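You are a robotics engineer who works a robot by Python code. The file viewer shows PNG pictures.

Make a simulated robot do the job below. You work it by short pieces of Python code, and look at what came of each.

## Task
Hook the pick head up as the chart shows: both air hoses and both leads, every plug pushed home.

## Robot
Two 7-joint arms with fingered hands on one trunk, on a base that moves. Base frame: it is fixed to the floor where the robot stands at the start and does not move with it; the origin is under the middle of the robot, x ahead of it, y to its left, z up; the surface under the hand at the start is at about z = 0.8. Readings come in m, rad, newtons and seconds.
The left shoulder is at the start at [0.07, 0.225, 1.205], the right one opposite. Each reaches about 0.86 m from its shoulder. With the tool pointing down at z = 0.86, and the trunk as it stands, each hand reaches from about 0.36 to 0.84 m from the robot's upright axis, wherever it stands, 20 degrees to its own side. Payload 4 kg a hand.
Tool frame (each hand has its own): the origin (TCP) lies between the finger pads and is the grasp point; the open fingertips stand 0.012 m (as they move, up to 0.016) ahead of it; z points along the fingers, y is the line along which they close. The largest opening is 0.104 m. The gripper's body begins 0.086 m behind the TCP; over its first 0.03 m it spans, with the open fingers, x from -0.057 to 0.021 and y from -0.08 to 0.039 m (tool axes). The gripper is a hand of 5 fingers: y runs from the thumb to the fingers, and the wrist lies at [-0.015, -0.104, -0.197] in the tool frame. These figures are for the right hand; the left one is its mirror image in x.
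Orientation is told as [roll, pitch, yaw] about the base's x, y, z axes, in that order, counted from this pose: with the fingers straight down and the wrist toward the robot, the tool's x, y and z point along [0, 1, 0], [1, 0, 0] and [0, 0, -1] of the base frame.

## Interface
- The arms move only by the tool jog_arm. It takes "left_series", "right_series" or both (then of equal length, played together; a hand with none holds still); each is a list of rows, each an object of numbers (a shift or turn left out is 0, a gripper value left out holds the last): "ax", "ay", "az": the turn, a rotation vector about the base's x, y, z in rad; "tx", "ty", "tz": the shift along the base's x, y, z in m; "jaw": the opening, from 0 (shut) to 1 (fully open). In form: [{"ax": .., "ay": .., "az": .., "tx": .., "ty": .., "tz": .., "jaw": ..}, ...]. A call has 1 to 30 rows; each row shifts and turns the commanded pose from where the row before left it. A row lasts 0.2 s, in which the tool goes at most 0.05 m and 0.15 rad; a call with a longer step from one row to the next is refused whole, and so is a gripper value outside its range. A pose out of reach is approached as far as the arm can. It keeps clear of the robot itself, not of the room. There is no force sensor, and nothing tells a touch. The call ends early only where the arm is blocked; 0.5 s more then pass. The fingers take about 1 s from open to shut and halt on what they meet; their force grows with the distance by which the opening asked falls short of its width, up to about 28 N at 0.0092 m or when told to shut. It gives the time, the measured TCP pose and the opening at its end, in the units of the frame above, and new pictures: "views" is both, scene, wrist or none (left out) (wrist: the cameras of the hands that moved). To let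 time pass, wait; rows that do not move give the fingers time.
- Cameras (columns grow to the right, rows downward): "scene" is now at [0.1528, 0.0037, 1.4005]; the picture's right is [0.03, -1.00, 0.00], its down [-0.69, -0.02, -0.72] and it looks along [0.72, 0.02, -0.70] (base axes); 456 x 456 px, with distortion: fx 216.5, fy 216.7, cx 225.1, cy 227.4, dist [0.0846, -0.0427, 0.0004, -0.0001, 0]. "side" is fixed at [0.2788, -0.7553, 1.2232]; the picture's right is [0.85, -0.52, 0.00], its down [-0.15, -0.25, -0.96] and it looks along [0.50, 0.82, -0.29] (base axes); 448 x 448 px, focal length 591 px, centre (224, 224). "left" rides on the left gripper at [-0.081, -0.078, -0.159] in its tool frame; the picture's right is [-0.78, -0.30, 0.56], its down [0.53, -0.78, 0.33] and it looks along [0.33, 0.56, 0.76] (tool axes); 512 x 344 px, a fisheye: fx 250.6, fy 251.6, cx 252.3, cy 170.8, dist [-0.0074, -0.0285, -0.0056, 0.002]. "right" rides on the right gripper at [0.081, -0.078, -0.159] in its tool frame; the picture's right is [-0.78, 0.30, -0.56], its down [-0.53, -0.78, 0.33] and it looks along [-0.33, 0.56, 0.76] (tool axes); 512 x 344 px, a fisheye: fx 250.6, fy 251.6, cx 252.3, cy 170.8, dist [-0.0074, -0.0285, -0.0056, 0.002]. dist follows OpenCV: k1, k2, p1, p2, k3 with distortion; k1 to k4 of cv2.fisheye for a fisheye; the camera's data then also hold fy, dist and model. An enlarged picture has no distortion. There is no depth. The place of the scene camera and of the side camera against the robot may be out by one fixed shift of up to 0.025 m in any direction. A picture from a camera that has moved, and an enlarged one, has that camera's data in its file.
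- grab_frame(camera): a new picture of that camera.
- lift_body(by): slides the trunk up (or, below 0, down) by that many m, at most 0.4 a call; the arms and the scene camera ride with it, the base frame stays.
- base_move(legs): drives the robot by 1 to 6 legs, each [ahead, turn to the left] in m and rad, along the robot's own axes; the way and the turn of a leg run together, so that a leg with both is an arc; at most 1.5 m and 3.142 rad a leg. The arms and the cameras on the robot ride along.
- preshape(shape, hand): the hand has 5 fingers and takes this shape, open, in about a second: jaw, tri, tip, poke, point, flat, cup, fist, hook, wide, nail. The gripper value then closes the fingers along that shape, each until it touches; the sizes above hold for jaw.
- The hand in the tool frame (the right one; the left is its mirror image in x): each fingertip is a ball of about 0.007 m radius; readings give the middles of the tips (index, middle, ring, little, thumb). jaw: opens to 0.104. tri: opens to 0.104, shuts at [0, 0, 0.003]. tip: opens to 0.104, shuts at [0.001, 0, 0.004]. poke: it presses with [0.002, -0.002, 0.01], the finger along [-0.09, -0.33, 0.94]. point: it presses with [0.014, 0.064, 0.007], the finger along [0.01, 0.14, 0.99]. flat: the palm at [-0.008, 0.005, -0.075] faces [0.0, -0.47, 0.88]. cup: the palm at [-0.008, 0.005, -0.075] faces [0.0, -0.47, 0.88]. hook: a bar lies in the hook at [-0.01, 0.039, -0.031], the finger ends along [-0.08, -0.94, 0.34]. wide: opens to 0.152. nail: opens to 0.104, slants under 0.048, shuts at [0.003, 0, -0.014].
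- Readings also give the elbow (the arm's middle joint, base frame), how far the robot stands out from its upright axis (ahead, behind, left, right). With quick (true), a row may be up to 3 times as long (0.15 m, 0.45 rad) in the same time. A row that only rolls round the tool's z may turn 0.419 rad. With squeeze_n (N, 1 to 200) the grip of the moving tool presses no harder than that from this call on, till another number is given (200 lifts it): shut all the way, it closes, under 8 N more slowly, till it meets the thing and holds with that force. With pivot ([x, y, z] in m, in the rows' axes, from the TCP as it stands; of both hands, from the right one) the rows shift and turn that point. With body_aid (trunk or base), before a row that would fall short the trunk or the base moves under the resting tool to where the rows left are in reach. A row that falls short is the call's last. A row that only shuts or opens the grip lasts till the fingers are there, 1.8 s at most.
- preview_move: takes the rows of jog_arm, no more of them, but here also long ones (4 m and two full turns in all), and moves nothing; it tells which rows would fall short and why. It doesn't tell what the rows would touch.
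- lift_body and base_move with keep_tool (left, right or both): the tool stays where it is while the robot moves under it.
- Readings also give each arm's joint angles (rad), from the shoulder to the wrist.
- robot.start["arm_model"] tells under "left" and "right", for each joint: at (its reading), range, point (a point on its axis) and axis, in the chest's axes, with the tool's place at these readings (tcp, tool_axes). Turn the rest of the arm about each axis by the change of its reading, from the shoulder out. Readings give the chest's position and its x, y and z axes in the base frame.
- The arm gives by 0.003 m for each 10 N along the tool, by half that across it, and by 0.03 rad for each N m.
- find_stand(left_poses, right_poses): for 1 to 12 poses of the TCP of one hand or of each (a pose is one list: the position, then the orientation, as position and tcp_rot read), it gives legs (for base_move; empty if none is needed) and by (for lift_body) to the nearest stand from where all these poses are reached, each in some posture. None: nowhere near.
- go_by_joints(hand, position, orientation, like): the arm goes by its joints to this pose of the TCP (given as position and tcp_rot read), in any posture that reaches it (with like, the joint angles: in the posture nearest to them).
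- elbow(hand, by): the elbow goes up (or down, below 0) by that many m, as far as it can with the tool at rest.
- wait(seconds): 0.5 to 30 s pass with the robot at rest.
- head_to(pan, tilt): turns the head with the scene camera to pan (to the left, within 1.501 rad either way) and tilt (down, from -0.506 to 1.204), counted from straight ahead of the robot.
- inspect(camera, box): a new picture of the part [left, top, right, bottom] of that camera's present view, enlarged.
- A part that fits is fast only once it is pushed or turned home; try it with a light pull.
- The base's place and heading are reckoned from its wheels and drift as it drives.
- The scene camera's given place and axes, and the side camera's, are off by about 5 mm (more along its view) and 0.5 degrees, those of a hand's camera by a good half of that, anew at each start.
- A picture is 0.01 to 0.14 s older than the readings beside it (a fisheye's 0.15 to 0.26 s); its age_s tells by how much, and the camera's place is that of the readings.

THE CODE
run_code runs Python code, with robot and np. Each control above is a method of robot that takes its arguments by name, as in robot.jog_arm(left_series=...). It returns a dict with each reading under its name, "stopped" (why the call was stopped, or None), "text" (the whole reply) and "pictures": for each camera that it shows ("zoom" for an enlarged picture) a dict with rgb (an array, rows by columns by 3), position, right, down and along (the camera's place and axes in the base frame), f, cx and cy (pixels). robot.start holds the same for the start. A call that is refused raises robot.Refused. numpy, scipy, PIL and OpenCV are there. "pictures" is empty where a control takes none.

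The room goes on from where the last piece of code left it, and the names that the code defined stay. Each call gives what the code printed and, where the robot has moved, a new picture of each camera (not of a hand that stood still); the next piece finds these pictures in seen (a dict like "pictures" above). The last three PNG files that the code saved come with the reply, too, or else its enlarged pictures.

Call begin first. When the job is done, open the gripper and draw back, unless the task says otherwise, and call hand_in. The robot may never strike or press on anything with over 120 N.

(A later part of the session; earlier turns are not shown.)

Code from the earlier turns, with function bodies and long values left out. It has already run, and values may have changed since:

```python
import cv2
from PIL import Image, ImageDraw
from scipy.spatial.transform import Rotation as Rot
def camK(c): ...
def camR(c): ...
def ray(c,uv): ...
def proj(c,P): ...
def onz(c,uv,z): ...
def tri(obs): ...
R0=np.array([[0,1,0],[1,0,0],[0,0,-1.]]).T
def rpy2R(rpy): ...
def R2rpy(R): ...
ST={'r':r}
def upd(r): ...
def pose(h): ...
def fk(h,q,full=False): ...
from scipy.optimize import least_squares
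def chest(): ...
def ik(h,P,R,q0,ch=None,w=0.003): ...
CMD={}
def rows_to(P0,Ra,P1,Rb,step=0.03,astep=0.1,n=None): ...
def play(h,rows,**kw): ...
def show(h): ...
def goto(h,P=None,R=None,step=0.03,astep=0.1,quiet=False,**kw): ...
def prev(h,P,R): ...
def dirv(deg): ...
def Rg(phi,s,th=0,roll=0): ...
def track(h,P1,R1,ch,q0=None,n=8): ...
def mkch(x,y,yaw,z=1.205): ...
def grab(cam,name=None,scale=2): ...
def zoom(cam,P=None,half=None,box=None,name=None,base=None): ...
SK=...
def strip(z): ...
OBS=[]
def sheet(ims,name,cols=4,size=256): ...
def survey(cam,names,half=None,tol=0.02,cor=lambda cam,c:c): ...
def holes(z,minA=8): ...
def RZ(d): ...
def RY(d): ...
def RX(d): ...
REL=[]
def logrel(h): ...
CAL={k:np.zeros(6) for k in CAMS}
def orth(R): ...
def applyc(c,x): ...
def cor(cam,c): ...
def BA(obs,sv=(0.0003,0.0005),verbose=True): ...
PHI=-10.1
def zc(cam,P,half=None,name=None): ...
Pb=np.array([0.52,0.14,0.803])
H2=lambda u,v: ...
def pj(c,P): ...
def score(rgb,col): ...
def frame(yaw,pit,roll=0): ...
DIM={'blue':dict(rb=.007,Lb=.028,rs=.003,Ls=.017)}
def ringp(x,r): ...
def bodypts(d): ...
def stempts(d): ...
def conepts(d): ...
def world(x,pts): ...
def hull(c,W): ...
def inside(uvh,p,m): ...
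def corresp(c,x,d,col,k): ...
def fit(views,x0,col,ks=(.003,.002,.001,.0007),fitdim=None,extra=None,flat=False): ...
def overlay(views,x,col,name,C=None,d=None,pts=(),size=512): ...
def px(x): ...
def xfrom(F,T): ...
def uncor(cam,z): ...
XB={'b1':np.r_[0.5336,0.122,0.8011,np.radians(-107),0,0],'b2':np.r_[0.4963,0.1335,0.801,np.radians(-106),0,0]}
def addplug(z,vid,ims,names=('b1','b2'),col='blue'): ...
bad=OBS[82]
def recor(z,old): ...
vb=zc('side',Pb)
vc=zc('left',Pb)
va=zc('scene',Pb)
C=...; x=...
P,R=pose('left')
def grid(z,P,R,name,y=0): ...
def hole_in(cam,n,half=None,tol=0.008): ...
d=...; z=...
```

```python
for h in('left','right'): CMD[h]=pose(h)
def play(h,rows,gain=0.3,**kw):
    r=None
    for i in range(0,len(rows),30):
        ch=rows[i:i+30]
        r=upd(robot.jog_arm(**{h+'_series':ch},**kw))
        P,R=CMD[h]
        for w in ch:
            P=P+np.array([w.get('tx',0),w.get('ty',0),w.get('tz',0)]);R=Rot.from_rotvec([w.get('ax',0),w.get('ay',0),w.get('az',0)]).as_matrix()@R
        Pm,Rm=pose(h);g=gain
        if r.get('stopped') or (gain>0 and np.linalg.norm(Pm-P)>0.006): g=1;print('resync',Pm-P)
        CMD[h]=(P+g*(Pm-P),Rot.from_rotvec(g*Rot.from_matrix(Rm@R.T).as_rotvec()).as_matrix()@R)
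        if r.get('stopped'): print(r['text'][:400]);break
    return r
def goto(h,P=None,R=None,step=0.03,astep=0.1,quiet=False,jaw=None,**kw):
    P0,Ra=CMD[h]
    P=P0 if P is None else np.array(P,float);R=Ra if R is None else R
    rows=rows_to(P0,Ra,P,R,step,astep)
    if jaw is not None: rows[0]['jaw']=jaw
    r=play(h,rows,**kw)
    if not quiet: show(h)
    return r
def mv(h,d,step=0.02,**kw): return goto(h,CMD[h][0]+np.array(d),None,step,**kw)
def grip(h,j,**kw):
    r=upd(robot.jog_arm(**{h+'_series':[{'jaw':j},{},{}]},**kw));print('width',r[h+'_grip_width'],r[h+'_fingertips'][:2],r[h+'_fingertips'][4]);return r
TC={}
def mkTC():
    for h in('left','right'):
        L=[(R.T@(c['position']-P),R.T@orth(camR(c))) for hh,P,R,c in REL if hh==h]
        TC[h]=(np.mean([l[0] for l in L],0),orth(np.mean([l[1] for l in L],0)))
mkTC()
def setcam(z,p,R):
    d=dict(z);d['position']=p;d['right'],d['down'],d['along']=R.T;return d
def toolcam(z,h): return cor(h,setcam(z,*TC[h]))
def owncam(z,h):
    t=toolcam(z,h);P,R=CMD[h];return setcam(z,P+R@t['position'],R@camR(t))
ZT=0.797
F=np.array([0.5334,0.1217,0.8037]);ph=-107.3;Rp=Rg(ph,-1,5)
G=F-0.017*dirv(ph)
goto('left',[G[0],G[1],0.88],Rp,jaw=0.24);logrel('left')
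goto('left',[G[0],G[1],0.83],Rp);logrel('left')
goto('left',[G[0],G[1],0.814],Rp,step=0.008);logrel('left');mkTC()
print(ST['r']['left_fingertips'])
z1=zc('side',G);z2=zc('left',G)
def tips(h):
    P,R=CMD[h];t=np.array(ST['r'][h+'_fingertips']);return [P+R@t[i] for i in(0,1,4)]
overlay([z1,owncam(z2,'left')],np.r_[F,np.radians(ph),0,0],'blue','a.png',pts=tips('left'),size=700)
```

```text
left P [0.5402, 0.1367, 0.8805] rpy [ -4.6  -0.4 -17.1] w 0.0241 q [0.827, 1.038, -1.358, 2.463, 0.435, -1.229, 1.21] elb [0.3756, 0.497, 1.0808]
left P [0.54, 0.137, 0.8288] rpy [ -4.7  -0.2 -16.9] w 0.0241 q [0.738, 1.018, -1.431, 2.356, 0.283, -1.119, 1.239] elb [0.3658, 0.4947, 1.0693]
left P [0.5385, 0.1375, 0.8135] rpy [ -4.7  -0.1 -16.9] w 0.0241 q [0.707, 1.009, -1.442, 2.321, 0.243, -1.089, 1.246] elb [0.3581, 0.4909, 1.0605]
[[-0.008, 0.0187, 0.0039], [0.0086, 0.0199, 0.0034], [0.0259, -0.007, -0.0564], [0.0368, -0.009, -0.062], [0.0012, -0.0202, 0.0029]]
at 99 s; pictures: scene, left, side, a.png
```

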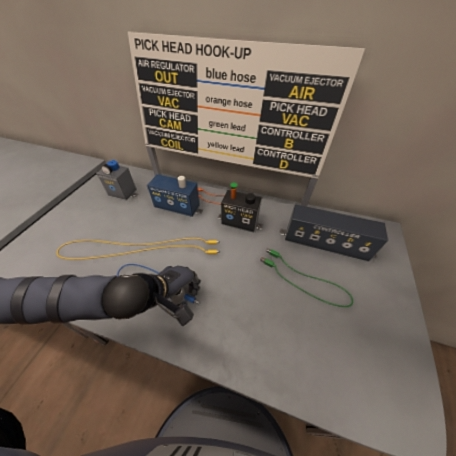

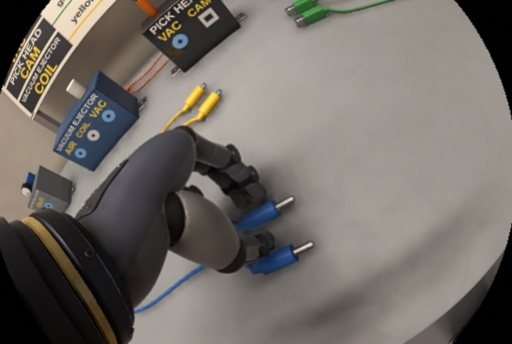

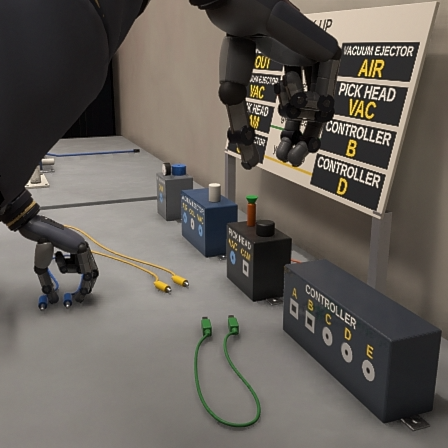

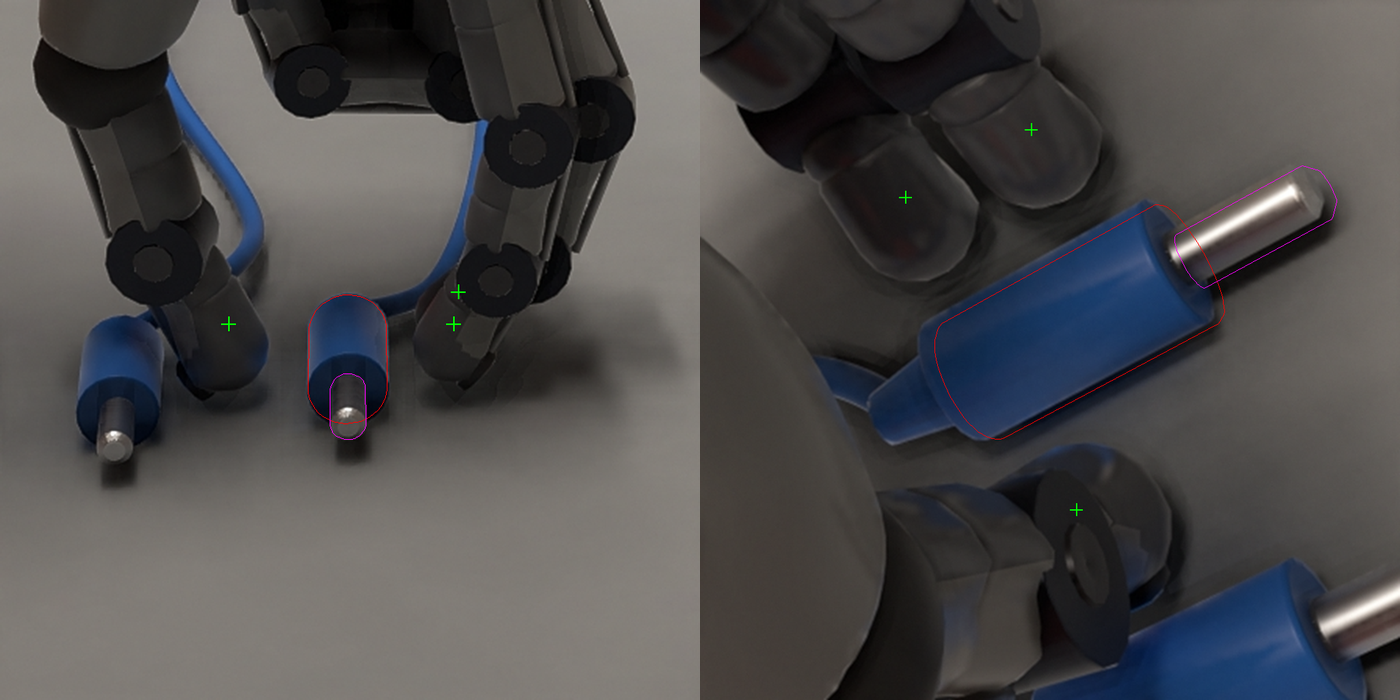

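```python
mv('left',-0.0015*dirv(ph)+[0,0,-0.002],gain=0)
grip('left',0.0,squeeze_n=15)
z1=zc('side',G);z2=zc('left',G)
mv('left',[0,0,0.02],step=0.007,gain=0)
print(ST['r']['left_fingertips'])
z3=zc('side',G+[0,0,.02]);z4=zc('left',G+[0,0,.02])
overlay([z1,z2,z3,z4],None,'blue','a.png',size=500)
```

```text
left P [0.5386, 0.1376, 0.8129] rpy [ -4.7  -0.2 -16.9] w 0.0241 q [0.705, 1.011, -1.442, 2.32, 0.239, -1.086, 1.246] elb [0.361, 0.4948, 1.0603]
width 0.0096 [[-0.0081, 0.0116, 0.0042], [0.0098, 0.012, 0.0028]] [0.0, -0.0109, 0.0026]
left P [0.5384, 0.1395, 0.8316] rpy [ -4.7  -0.2 -16.9] w 0.0095 q [0.733, 1.025, -1.419, 2.365, 0.29, -1.124, 1.232] elb [0.3608, 0.4922, 1.0674]
[[-0.0081, 0.0116, 0.0042], [0.0098, 0.012, 0.0028], [0.0248, -0.0052, -0.0661], [0.0361, -0.0053, -0.0698], [0.0, -0.0109, 0.0026]]
at 102 s; pictures: scene, left, side, a.png
```

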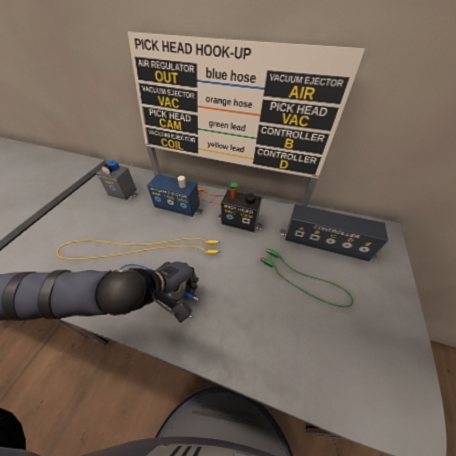

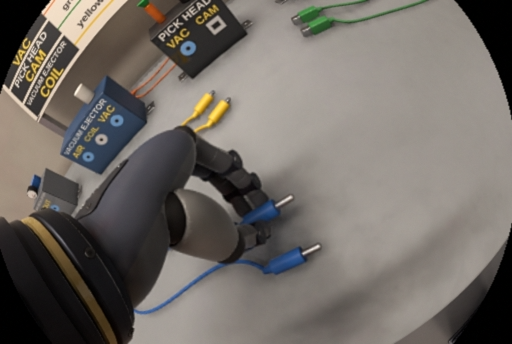

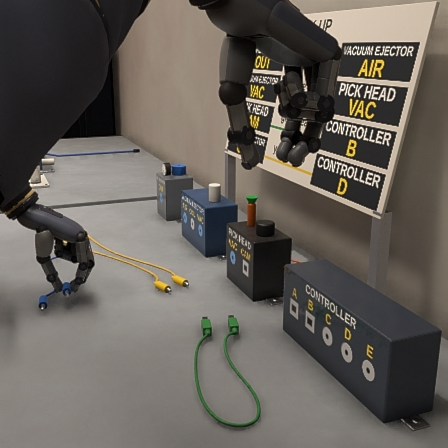

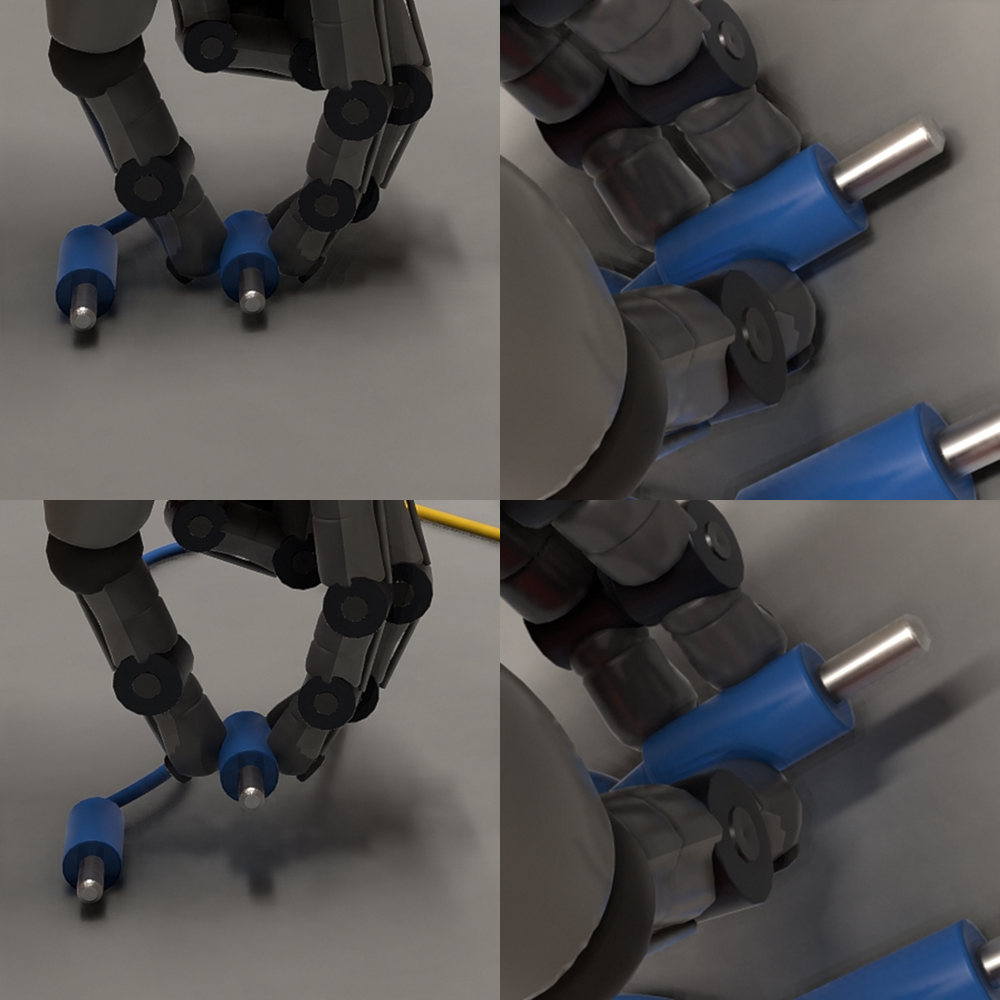

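```python
P,R=CMD['left']
zo=owncam(z4,'left')
x0=np.r_[P+0.0165*dirv(ph)+[0,0,-0.006],np.radians(ph),0,0]
k=512/500
ex=[(zo,np.array([(921-500)*k,(633-500)*k]),[0.016,0,0]),(z3,np.array([253,801-500])*448/500,[0.016,0,0])]
x,d,C,e=fit([zo,z3],x0,'blue',ks=(.003,.002,.001));print(px(x),e)
overlay([zo,z3],x,'blue','a.png',C,size=600)
def inhand(h,x):
    P,R=CMD[h];return R.T@(x[:3]-P),R.T@frame(*x[3:])
HF,HR=inhand('left',x);print(HF,HR[:,0])
def tool_for(HF,HR,Fw,roll,phi=None,pit=0):
    phi=PHI if phi is None else phi
    Rw=frame(np.radians(phi),np.radians(pit),np.radians(roll));R=Rw@HR.T;return Fw-R@HF,R
AX=dirv(PHI);LAT=dirv(PHI+90)
for n in('OUT','AIR'):
  for roll in(-30,-15,0,15,30):
    Pt,Rt=tool_for(HF,HR,SK[n]+0.003*AX,roll)
    q,e=track('left',Pt,Rt,chest(),np.array(ST['r']['left_joint angles']));f=fk('left',q,True)[2]+chest()[0]
    print(n,roll,q.round(2),'%.3f'%e,'elb',f[3].round(2),'wr',f[5].round(2),'cam',(Pt+Rt@TC['left'][0]).round(3))
```

```text
F [0.5334 0.1235 0.8265] yaw -109.6 pitch 7.8 roll -0.0 0.1464531210603024
[-0.0162 -0.0006  0.0068] [-0.9979 -0.042  -0.05  ]
OUT -30 [ 1.33  0.49 -1.14  0.12  1.07 -1.25  1.07] 0.074 elb [0.53 0.36 1.15] wr [0.8  0.5  1.09] cam [0.976 0.523 1.026]
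OUT -15 [ 1.33  0.43 -1.15  0.13  0.83 -1.19  1.21] 0.049 elb [0.53 0.34 1.14] wr [0.82 0.46 1.08] cam [0.968 0.478 1.024]
OUT 0 [ 1.3   0.35 -1.16  0.13  0.56 -1.16  1.39] 0.031 elb [0.54 0.32 1.13] wr [0.83 0.41 1.06] cam [0.96  0.434 1.01 ]
OUT 15 [ 1.25  0.29 -1.19  0.13  0.28 -1.16  1.59] 0.021 elb [0.54 0.3  1.11] wr [0.83 0.37 1.02] cam [0.953 0.395 0.985]
OUT 30 [ 1.18  0.23 -1.23  0.13  0.02 -1.21  1.8 ] 0.022 elb [0.54 0.28 1.09] wr [0.82 0.33 0.98] cam [0.947 0.364 0.95 ]
AIR -30 [ 1.33  0.27 -1.1   0.17  0.99 -1.43  1.31] 0.002 elb [0.55 0.29 1.14] wr [0.85 0.35 1.08] cam [0.943 0.336 1.025]
AIR -15 [ 1.23  0.35 -1.1   0.57  0.73 -1.55  1.6 ] 0.000 elb [0.53 0.32 1.11] wr [0.84 0.29 1.07] cam [0.935 0.29  1.023]
AIR 0 [ 1.18  0.31 -1.12  0.67  0.46 -1.63  1.74] 0.000 elb [0.53 0.31 1.09] wr [0.83 0.23 1.05] cam [0.927 0.247 1.009]
AIR 15 [ 1.14  0.22 -1.16  0.65  0.2  -1.69  1.82] 0.000 elb [0.53 0.28 1.08] wr [0.82 0.18 1.02] cam [0.92  0.208 0.984]
AIR 30 [ 1.11  0.09 -1.21  0.46 -0.04 -1.69  1.9 ] 0.000 elb [0.53 0.23 1.07] wr [0.82 0.15 0.97] cam [0.914 0.177 0.95 ]
at 102 s; pictures: a.png
```

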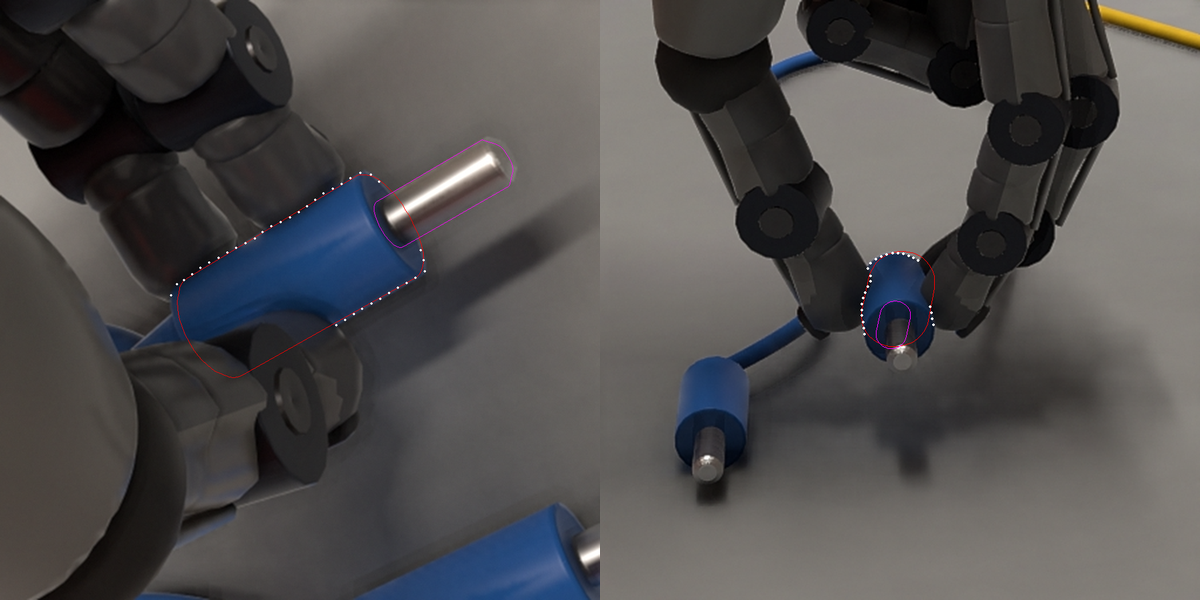

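```python
goto('left',[0.56,0.18,0.90],None)
goto('left',[0.66,0.33,0.90],Rg(-30,-1,5))
r=upd(robot.base_move(legs=[[0.09,0]]));print(r['robot x, y, heading'],r['chest position'])
for h in('left','right'): CMD[h]=pose(h)
show('left');show('right')
ims,res=survey('scene',['OUT','AIR','COIL','VAC','PVAC','CAM','A','B','C','D','E'],cor=cor,tol=0.012)
for o in res:
    c=cor('scene',o['c']);sc=c['f']/((SK[o['n']]-c['position'])@c['along']);print(o['n'],((o['uv']-pj(c,SK[o['n']]))/sc*1000).round(1))
za=zc('scene',[0.89,-0.19,0.985]);zb=zc('side',[0.89,-0.19,0.985]);zl_=zc('right',[0.89,-0.19,0.985]);zd_=zc('side',[0.99,0.40,0.985])
overlay([za,zb,zl_,zd_],None,'blue','a.png',size=456)
```

```text
left P [0.5593, 0.1791, 0.9011] rpy [ -4.7  -0.2 -17. ] w 0.0096 q [0.885, 1.194, -1.306, 2.435, 0.604, -1.091, 1.098] elb [0.3444, 0.5224, 1.1218]
left P [0.6608, 0.329, 0.9001] rpy [-5.2 -0.1 60. ] w 0.0096 q [0.909, 1.031, -1.15, 2.058, 0.581, -1.765, 1.967] elb [0.3835, 0.4978, 1.1]
[0.2545, -0.0039, 0.004] [0.2539, -0.001, 1.2077]
left P [0.7508, 0.33, 0.9017] rpy [-5.2 -0.1 60. ] w 0.0096 q [0.911, 1.031, -1.148, 2.056, 0.583, -1.765, 1.962] elb [0.4762, 0.499, 1.103]
right P [0.6697, -0.3592, 1.1208] rpy [0.  0.1 0.2] w 0.0273 q [0.387, 1.377, 0.145, 2.276, 1.354, -1.6, 0.66] elb [0.3644, -0.5492, 1.1585]
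AIR [-0.1 -0.2]
COIL [-0.1 -0.2]
VAC [-0.2 -0.4]
PVAC [-0.3 -0.3]
CAM [-0.3 -0.2]
A [-0.3 -0. ]
B [-0.6 -0.3]
C [-0.6 -0.3]
D [-0.5 -0.3]
E [-0.5 -0.3]
at 108 s; pictures: scene, right, left, side, a.png
```

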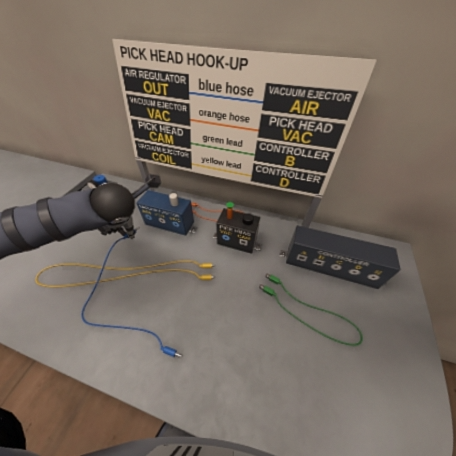

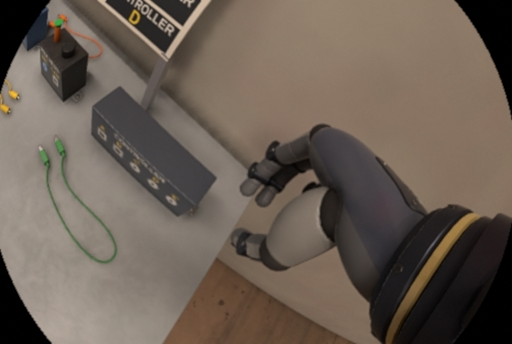

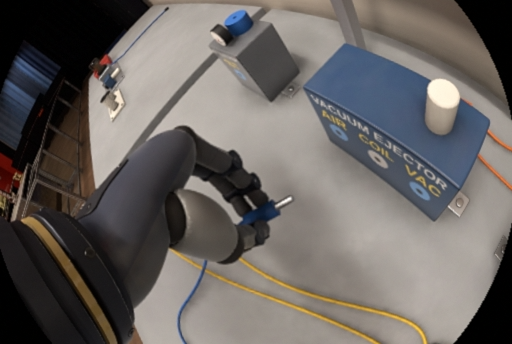

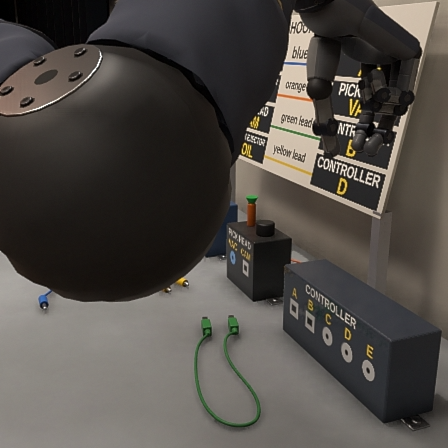

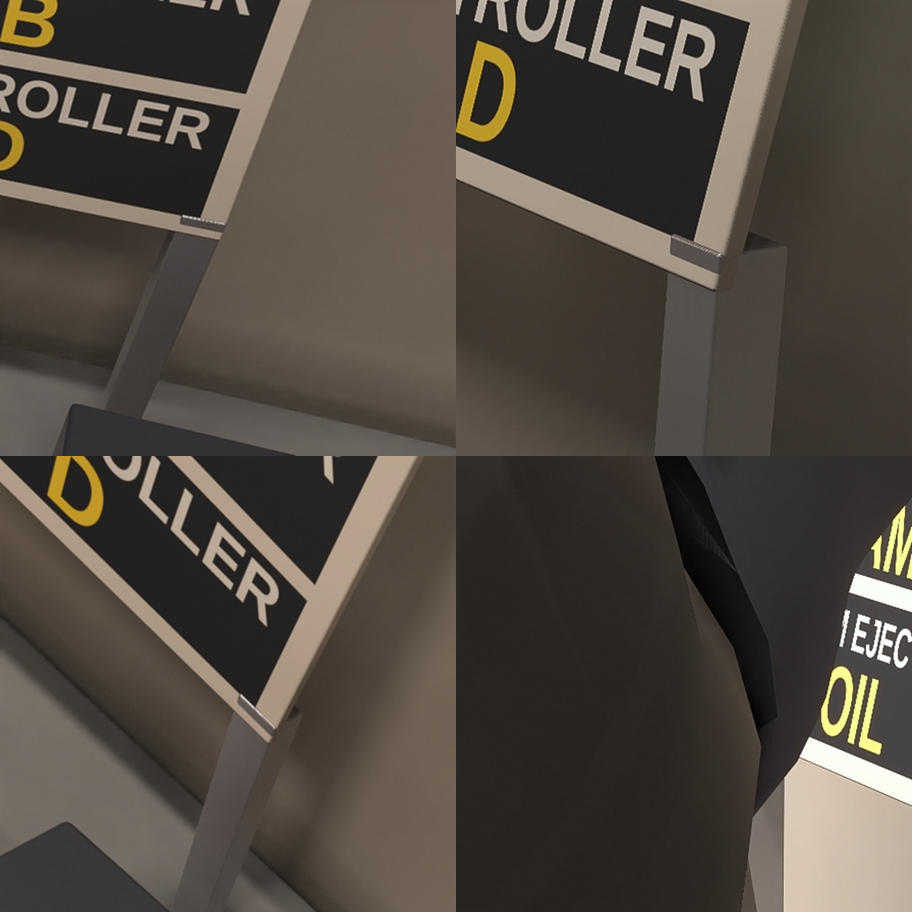

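```python
CBR,e=tri([(za,(217,239)),(zb,np.array([259,290])*448/456),(zl_,np.array([269,286])*512/456)]);print('chart BR',CBR,e,'behind faces',(CBR-SK['B'])@AX)
Ro=RZ(30)@RY(-55)@R0;Po=np.array([0.69,-0.08,0.94])
prev('right',Po,Ro)
goto('right',[0.67,-0.2,1.02],RZ(15)@RY(-30)@R0)
goto('right',Po,Ro)
HF=np.array([-0.0162,-0.0003,0.006]);HR=Rp.T@frame(np.radians(ph),0,0)
Pt,Rt=tool_for(HF,HR,SK['OUT']-0.046*AX,-5)
prev('left',Pt,Rt)
goto('left',Pt+[-0.02,0,0.03],Rt);goto('left',Pt,Rt)
T=SK['OUT']-0.02*AX
V=[zc('side',T),zc('scene',T),zc('right',T),owncam(zc('left',T,60),'left')]
def plugx(h):
    P,R=CMD[h];e=Rot.from_matrix(R@HR).as_euler('ZYX');return np.r_[P+R@HF,e[0],-e[1],e[2]]
overlay(V,plugx('left'),'blue','a.png',pts=[SK['OUT']],size=600)
```

```text
chart BR [ 0.9016 -0.1906  0.9682] [0.0002 0.0002 0.0003] behind faces 0.12939190075134685
right hand would fall short: row 3, 4, 5, 6, 7, 8 (row 3: joint 4 at its end (1 is at the shoulder); short by 0.043 m and 0.14 rad; another posture of the arm reaches the last pose; with body_aid the robot looks for a place from which the rows are in reach)
right fingertips at the last pose, as now bent (base frame): [[0.699, -0.065, 0.953], [0.708, -0.081, 0.953], [0.661, -0.127, 0.965], [0.66, -0.14, 0.967], [0.682, -0.085, 0.92]]
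resync [ 0.002  -0.0991  0.0609]
right P [0.672, -0.2991, 1.0809] rpy [  1.  -11.6   6. ] w 0.0273 q [0.157, 1.162, 0.243, 2.51, 1.066, -1.494, 0.691] elb [0.363, -0.5282, 1.0844]
resync [-0.0168 -0.2164  0.1391]
right P [0.6732, -0.2964, 1.0791] rpy [  1.1 -12.1   5.9] w 0.0273 q [0.155, 1.155, 0.236, 2.512, 1.052, -1.487, 0.695] elb [0.3635, -0.5313, 1.0834]
every row is in reach
left fingertips at the last pose, as now bent (base frame): [[0.845, 0.542, 0.849], [0.828, 0.545, 0.847], [0.805, 0.539, 0.916], [0.792, 0.541, 0.92], [0.832, 0.521, 0.852]]
left P [0.8141, 0.5358, 0.882] rpy [-4.8  5.2 79.8] w 0.0104 q [0.942, 1.098, -1.037, 1.401, 0.747, -1.464, 1.717] elb [0.4639, 0.5102, 1.1155]
left P [0.8356, 0.5327, 0.8529] rpy [-4.7  5.2 79.7] w 0.0104 q [0.935, 1.005, -1.049, 1.264, 0.705, -1.403, 1.702] elb [0.4835, 0.4922, 1.1007]
at 114 s; pictures: scene, right, left, side, a.png
```

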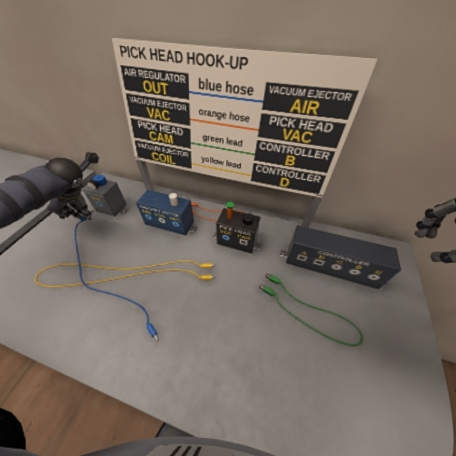

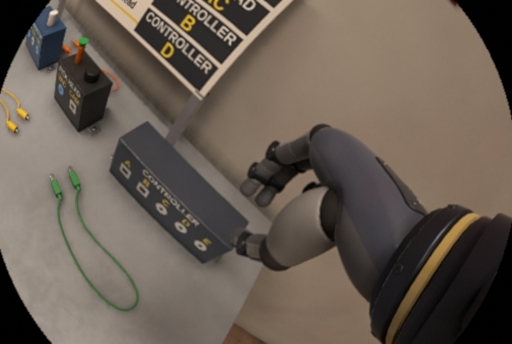

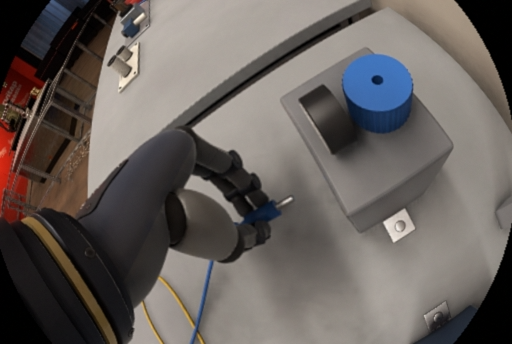

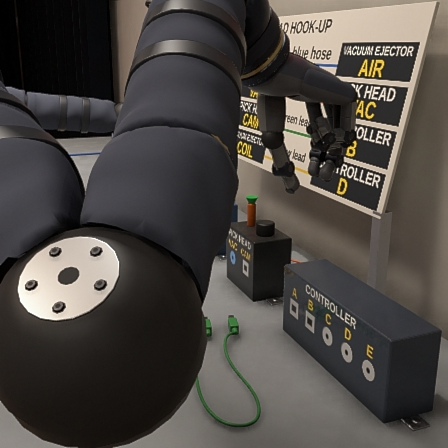

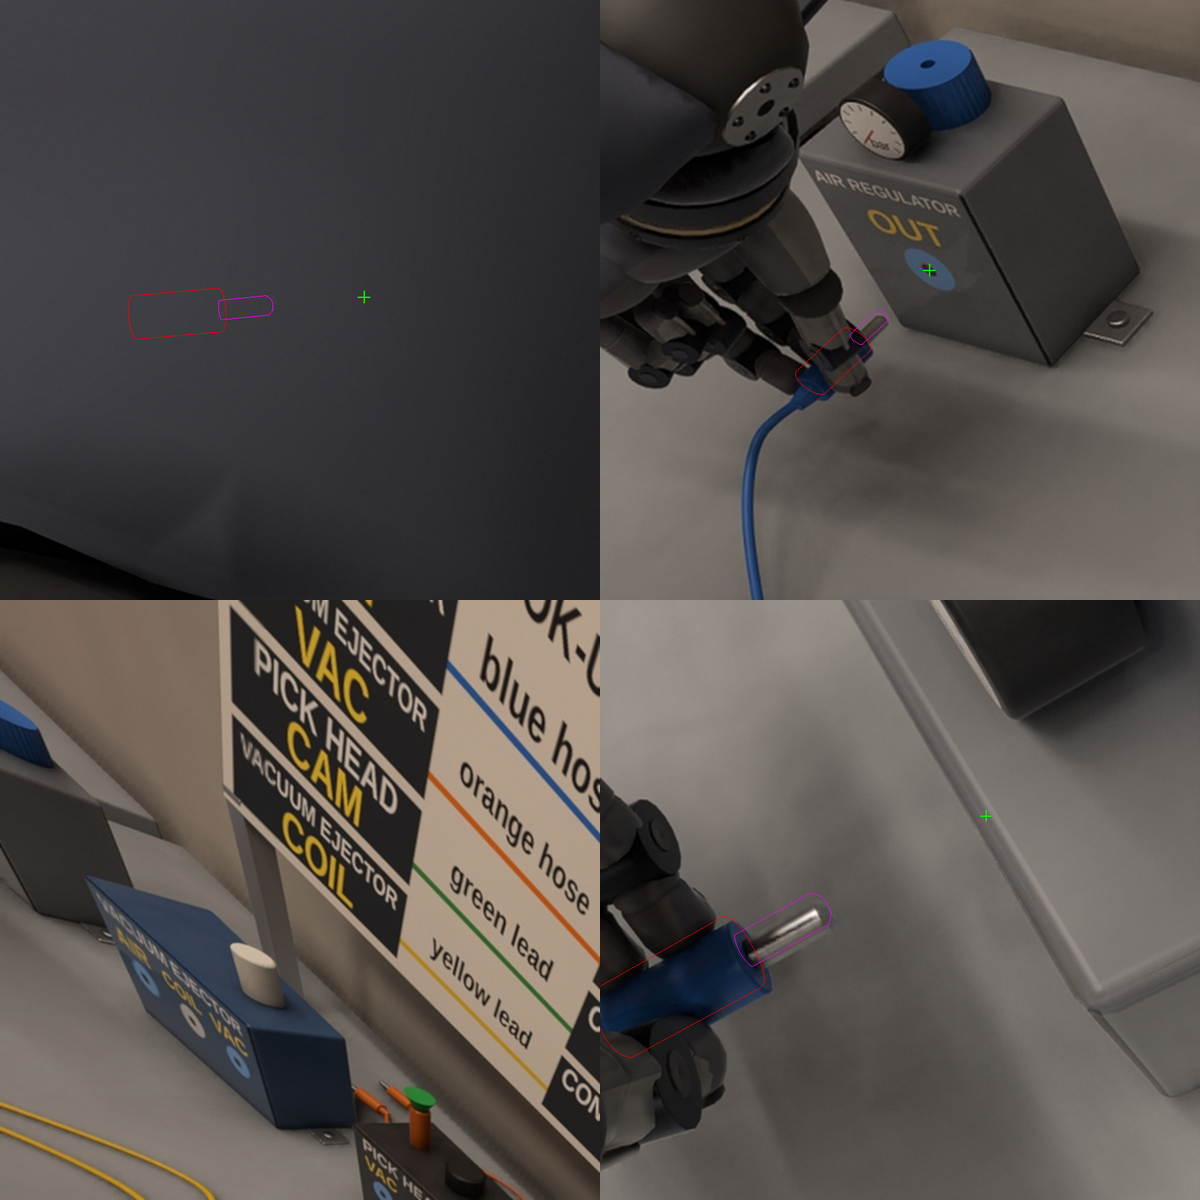

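```python
def route(h,wps,step=0.03,astep=0.1,check=True,go=True,**kw):
    P,R=CMD[h];rows=[];big=[]
    for P1,R1 in wps:
        P1=P if P1 is None else np.array(P1,float);R1=R if R1 is None else R1
        rows+=rows_to(P,R,P1,R1,step,astep);big+=rows_to(P,R,P1,R1,0.06,0.18);P,R=P1,R1
    if check:
        t=robot.preview_move(**{h+'_series':big[:30]})['text']
        if 'every row is in reach' not in t: print('NOT MOVED:',t[:500]);return False
    if go:
        r=play(h,rows,**kw);show(h);return not r.get('stopped')
    return True
Ro=RZ(35)@RY(-55)@R0;Po=np.array([0.72,0.02,0.95])
route('right',[([0.72,-0.12,1.05],RZ(15)@RY(-12)@R0),([0.72,0.02,1.0],RZ(30)@RY(-30)@R0),(Po,Ro)])
V=[zc('side',T),zc('scene',T),zc('right',T),owncam(zc('left',T,60),'left')]
overlay([V[0],V[2]],plugx('left'),'blue','a.png',pts=[SK['OUT']],size=600)
```

```text
right P [0.7211, 0.0209, 0.9505] rpy [ -0.6 -54.9  36.1] w 0.0273 q [0.171, 0.529, -0.89, 2.155, -0.675, -0.463, 1.087] elb [0.3892, -0.3785, 0.9221]
at 118 s; pictures: scene, right, side, a.png
```

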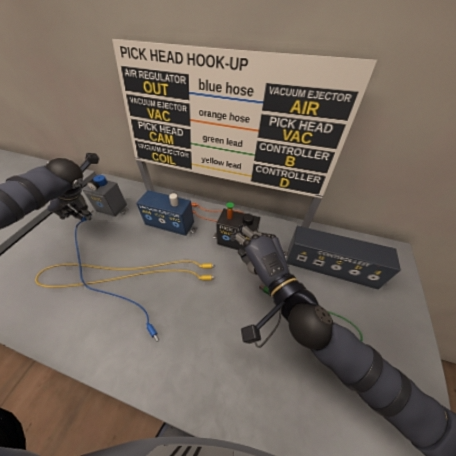

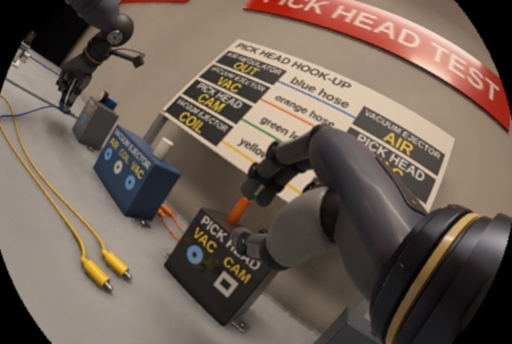

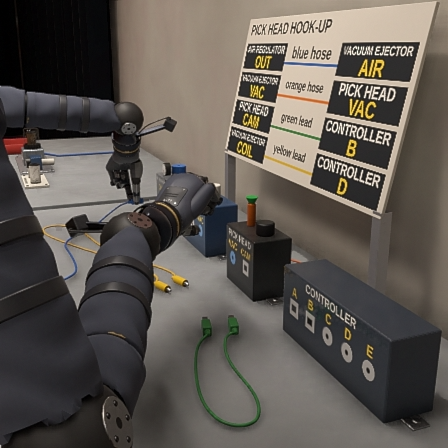

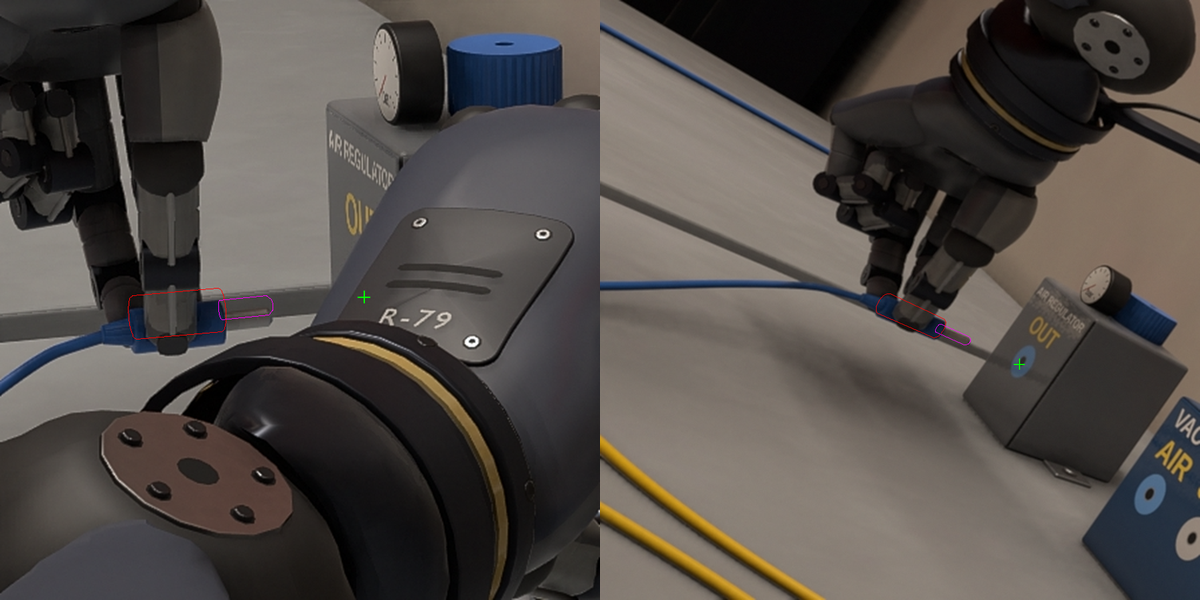

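```python
route('right',[([0.66,0.17,0.93],RZ(40)@RY(-55)@R0)])
mv('left',0.02*AX+[0,0,0.002],step=0.01)
def anchor(z,n,tol=0.008,uv=None):
    p=pj(z,SK[n]);sc=z['f']/((SK[n]-z['position'])@z['along'])
    if uv is None:
        hs=[h for h in holes(z) if np.linalg.norm(h[0]-p)<tol*sc]
        if not hs: print('no anchor',z['cam']);z['anch']=False;return z
        uv=min(hs,key=lambda h:np.linalg.norm(h[0]-p))[0]
    d=dict(z);d['cx']=z['cx']+uv[0]-p[0];d['cy']=z['cy']+uv[1]-p[1];d['anch']=True
    print('anchor',z['cam'],n,((np.array(uv)-p)/sc*1000).round(1));return d
def crop(z,P,mm,out=500):
    p=pj(z,np.array(P));sc=z['f']/((P-z['position'])@z['along']);k=out/(mm*0.001*sc)
    M=np.array([[k,0,out/2-k*p[0]],[0,k,out/2-k*p[1]]]);d={a:b for a,b in z.items() if a!='_s'}
    d['rgb']=cv2.warpAffine(z['rgb'],M,(out,out),flags=cv2.INTER_CUBIC);d['f']=z['f']*k;d['cx']=k*z['cx']+M[0,2];d['cy']=k*z['cy']+M[1,2]
    return d
def view(views,x,col,name,pts=(),gam=0.7,C=None,cols=None):
    ims=[];d=DIM[col]
    for vi,c in enumerate(views):
        im=Image.fromarray(c['rgb']).point(lambda v:255*(v/255)**gam);D=ImageDraw.Draw(im);f=lambda p:tuple(p)
        xv=x[vi] if isinstance(x,list) else x
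        if xv is not None:
            for P,cl in((bodypts(d),(255,0,0)),(stempts(d),(255,0,255))):
                uv,hv=hull(c,world(xv,P));D.line([f(p) for p in uv[np.r_[hv,hv[:1]]]],fill=cl,width=1)
        if C:
            for cc in C[vi]: p=f(cc[4]);D.ellipse([p[0]-1,p[1]-1,p[0]+1,p[1]+1],fill=(255,255,255))
        for P in pts:
            p=f(pj(c,np.array(P)));D.line([p[0]-6,p[1],p[0]+6,p[1]],fill=(0,255,0));D.line([p[0],p[1]-6,p[0],p[1]+6],fill=(0,255,0))
        D.text((4,4),c['cam'],fill=(255,255,0));ims.append(im)
    sheet(ims,name,cols or min(len(ims),3 if len(ims)!=4 else 2),ims[0].width)
def look(h,n,cams,ctr=None,mm=70):
    ctr=SK[n]-0.02*AX if ctr is None else ctr;V=[]
    for cam in cams:
        if cam==h: z=owncam(zc(cam,ctr),h);z['anch']=False
        else: z=anchor(zc(cam,ctr),n) if n else zc(cam,ctr)
        V.append(crop(z,ctr,mm))
    return V
V=look('left','OUT',['side','scene','right','left'],SK['OUT']-0.025*AX)
view(V,plugx('left'),'blue','a.png',pts=[SK['OUT']])
```

```text
right P [0.6594, 0.1701, 0.9307] rpy [  0.2 -54.8  39.9] w 0.0273 q [0.126, 0.152, -1.098, 1.963, -0.876, -0.525, 0.986] elb [0.3769, -0.2579, 0.8786]
left P [0.8557, 0.5289, 0.8544] rpy [-4.8  5.  79.8] w 0.0081 q [0.974, 0.939, -1.047, 1.175, 0.686, -1.403, 1.667] elb [0.5015, 0.4788, 1.1014]
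anchor side OUT [-0.2  0.4]
anchor scene OUT [-0.3 -0.3]
anchor right OUT [2.5 1.5]
at 122 s; pictures: scene, right, left, side, a.png
```

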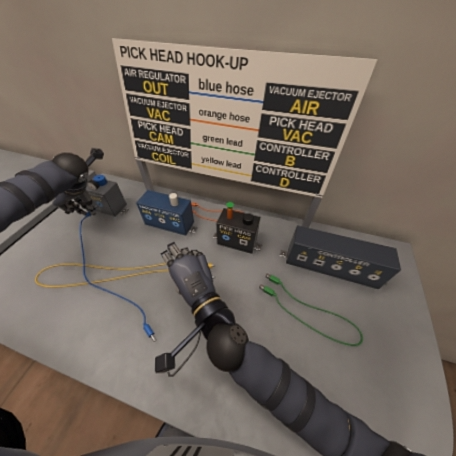

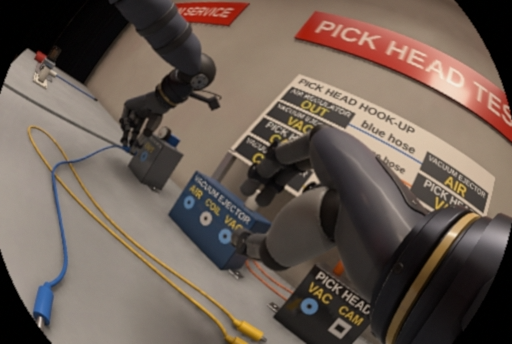

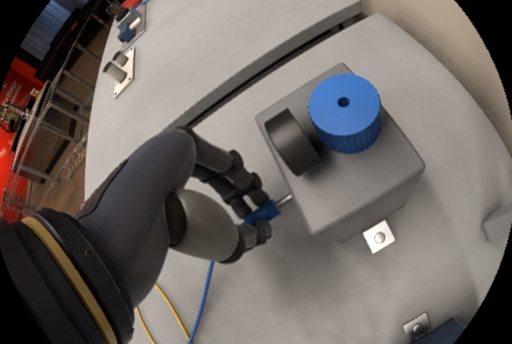

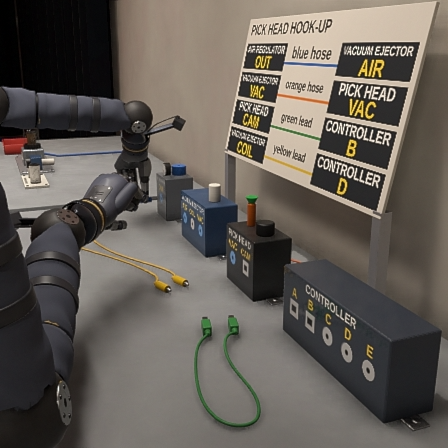

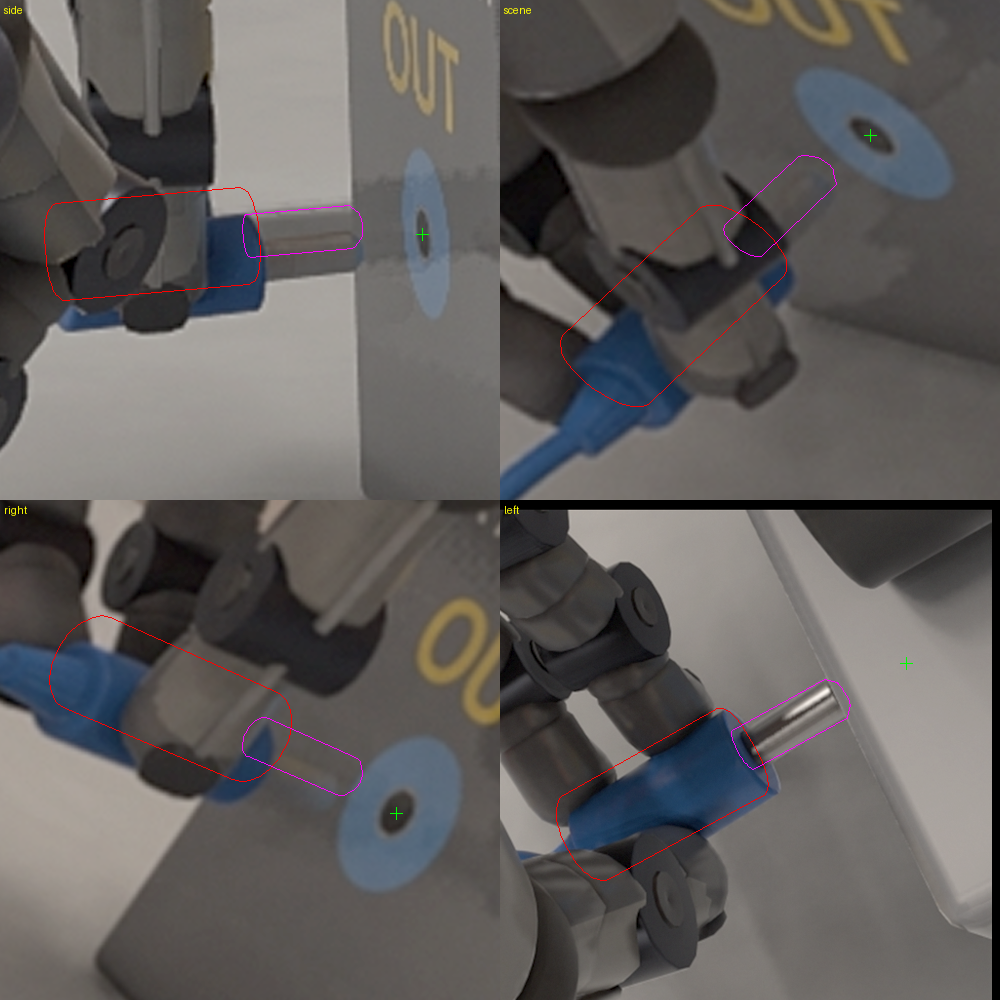

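```python
def fit2(views,x0,col,ks=(.004,.003,.002,.001,.001),extra=(),sig=None,pri=(.005,.1),lockroll=None):
    x=np.array(x0,float);xi=x.copy();d=DIM[col];nv=len(views);sh=np.zeros((nv,2))
    sig=np.array(sig if sig is not None else [0.0001 if c.get('anch') else 0.002 for c in views])
    scs=[c['f']/((x[:3]-c['position'])@c['along']) for c in views]
    def shv(sh):
        out=[]
        for c,s,sc in zip(views,sh,scs):
            c.setdefault('_s',{});e=dict(c);e['cx']=c['cx']+s[0]*sc;e['cy']=c['cy']+s[1]*sc;out.append(e)
        return out
    for it,k in enumerate(((None,) if extra else ())+tuple(ks)):
        C=[corresp(c,x,d,col,k) if k else [] for c in shv(sh)]
        A=[list(map(np.array,zip(*cc))) if cc else None for cc in C];fs=max(1,(k or .001)/.001)
        def res(y):
            W=world(y[:6],bodypts(d));S=y[6:].reshape(-1,2);VV=shv(S);out=[]
            for c,a,sc in zip(VV,A,scs):
                if a is None: continue
                uv=pj(c,W);I,J,T,N,Q,dk=a
                e=(((uv[I]*(1-T[:,None])+uv[J]*T[:,None])-Q)*N).sum(1)/sc/0.0002
                f=np.where(e>0,0.6,1.5)*fs
                out.append(np.sign(e)*f*np.sqrt(np.log1p((e/f)**2)))
            for vi,uvp,pt in extra: out.append((pj(VV[vi],world(y[:6],np.array([pt])))[0]-uvp)/scs[vi]/0.00015)
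            out.append((y[:6]-xi)/np.array([pri[0]]*3+[pri[1]]*2+[pri[1] if 'w' in d else .0001]));out.append((S/sig[:,None]).ravel()*2)
            return np.concatenate(out)
        s=least_squares(res,np.r_[x,sh.ravel()],x_scale=[.001]*3+[.05]*3+[.001]*2*nv);x=s.x[:6];sh=s.x[6:].reshape(-1,2)
    return x,shv(sh),C,sh
def report(x,n,col):
    T=world(x,np.array([[DIM[col]['Ls'],0,0]]))[0];e=T-SK[n]
    print('tip rel socket mm: along %.1f left %.1f up %.1f | yaw err %.1f pitch %.1f roll %.1f | shoulder gap %.1f'%(e@AX*1e3,e@LAT*1e3,e[2]*1e3,np.degrees(x[3])-PHI,np.degrees(x[4]),np.degrees(x[5]),-(x[:3]-SK[n])@AX*1e3));return e
tip=[0.016,0,0]
x0=plugx('left');x0[2]-=0.003
x,VV,C,sh=fit2(V,x0,'blue',extra=[(0,(361,246),tip),(3,(343,203),tip)],ks=(.002,.0015,.001))
print(px(x),sh*1000);e=report(x,'OUT','blue');print(inhand('left',x))
view(VV,x,'blue','a.png',pts=[SK['OUT']],C=C)
r=upd(robot.elbow(hand='right',by=0.04));show('right')
```

```text
F [0.8714 0.5263 0.8463] yaw -9.6 pitch 1.1 roll -5.1 [[ 0.0444  0.0573]
 [-0.0098  0.0205]
 [ 0.014  -0.0674]
 [-0.9335  0.9801]]
tip rel socket mm: along -9.1 left 0.4 up -1.1 | yaw err 0.5 pitch 1.1 roll -5.1 | shoulder gap 25.1
(array([-0.016 ,  0.0006,  0.0095]), array([[-0.9979,  0.0085, -0.0647],
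       [ 0.0085,  1.    , -0.0002],
       [ 0.0647, -0.0007, -0.9979]]))
right P [0.6589, 0.1705, 0.9306] rpy [  0.1 -54.9  40. ] w 0.0273 q [0.485, 0.26, -1.449, 1.962, -0.942, -0.838, 1.374] elb [0.4767, -0.2944, 0.9211]
at 123 s; pictures: scene, side, a.png
```

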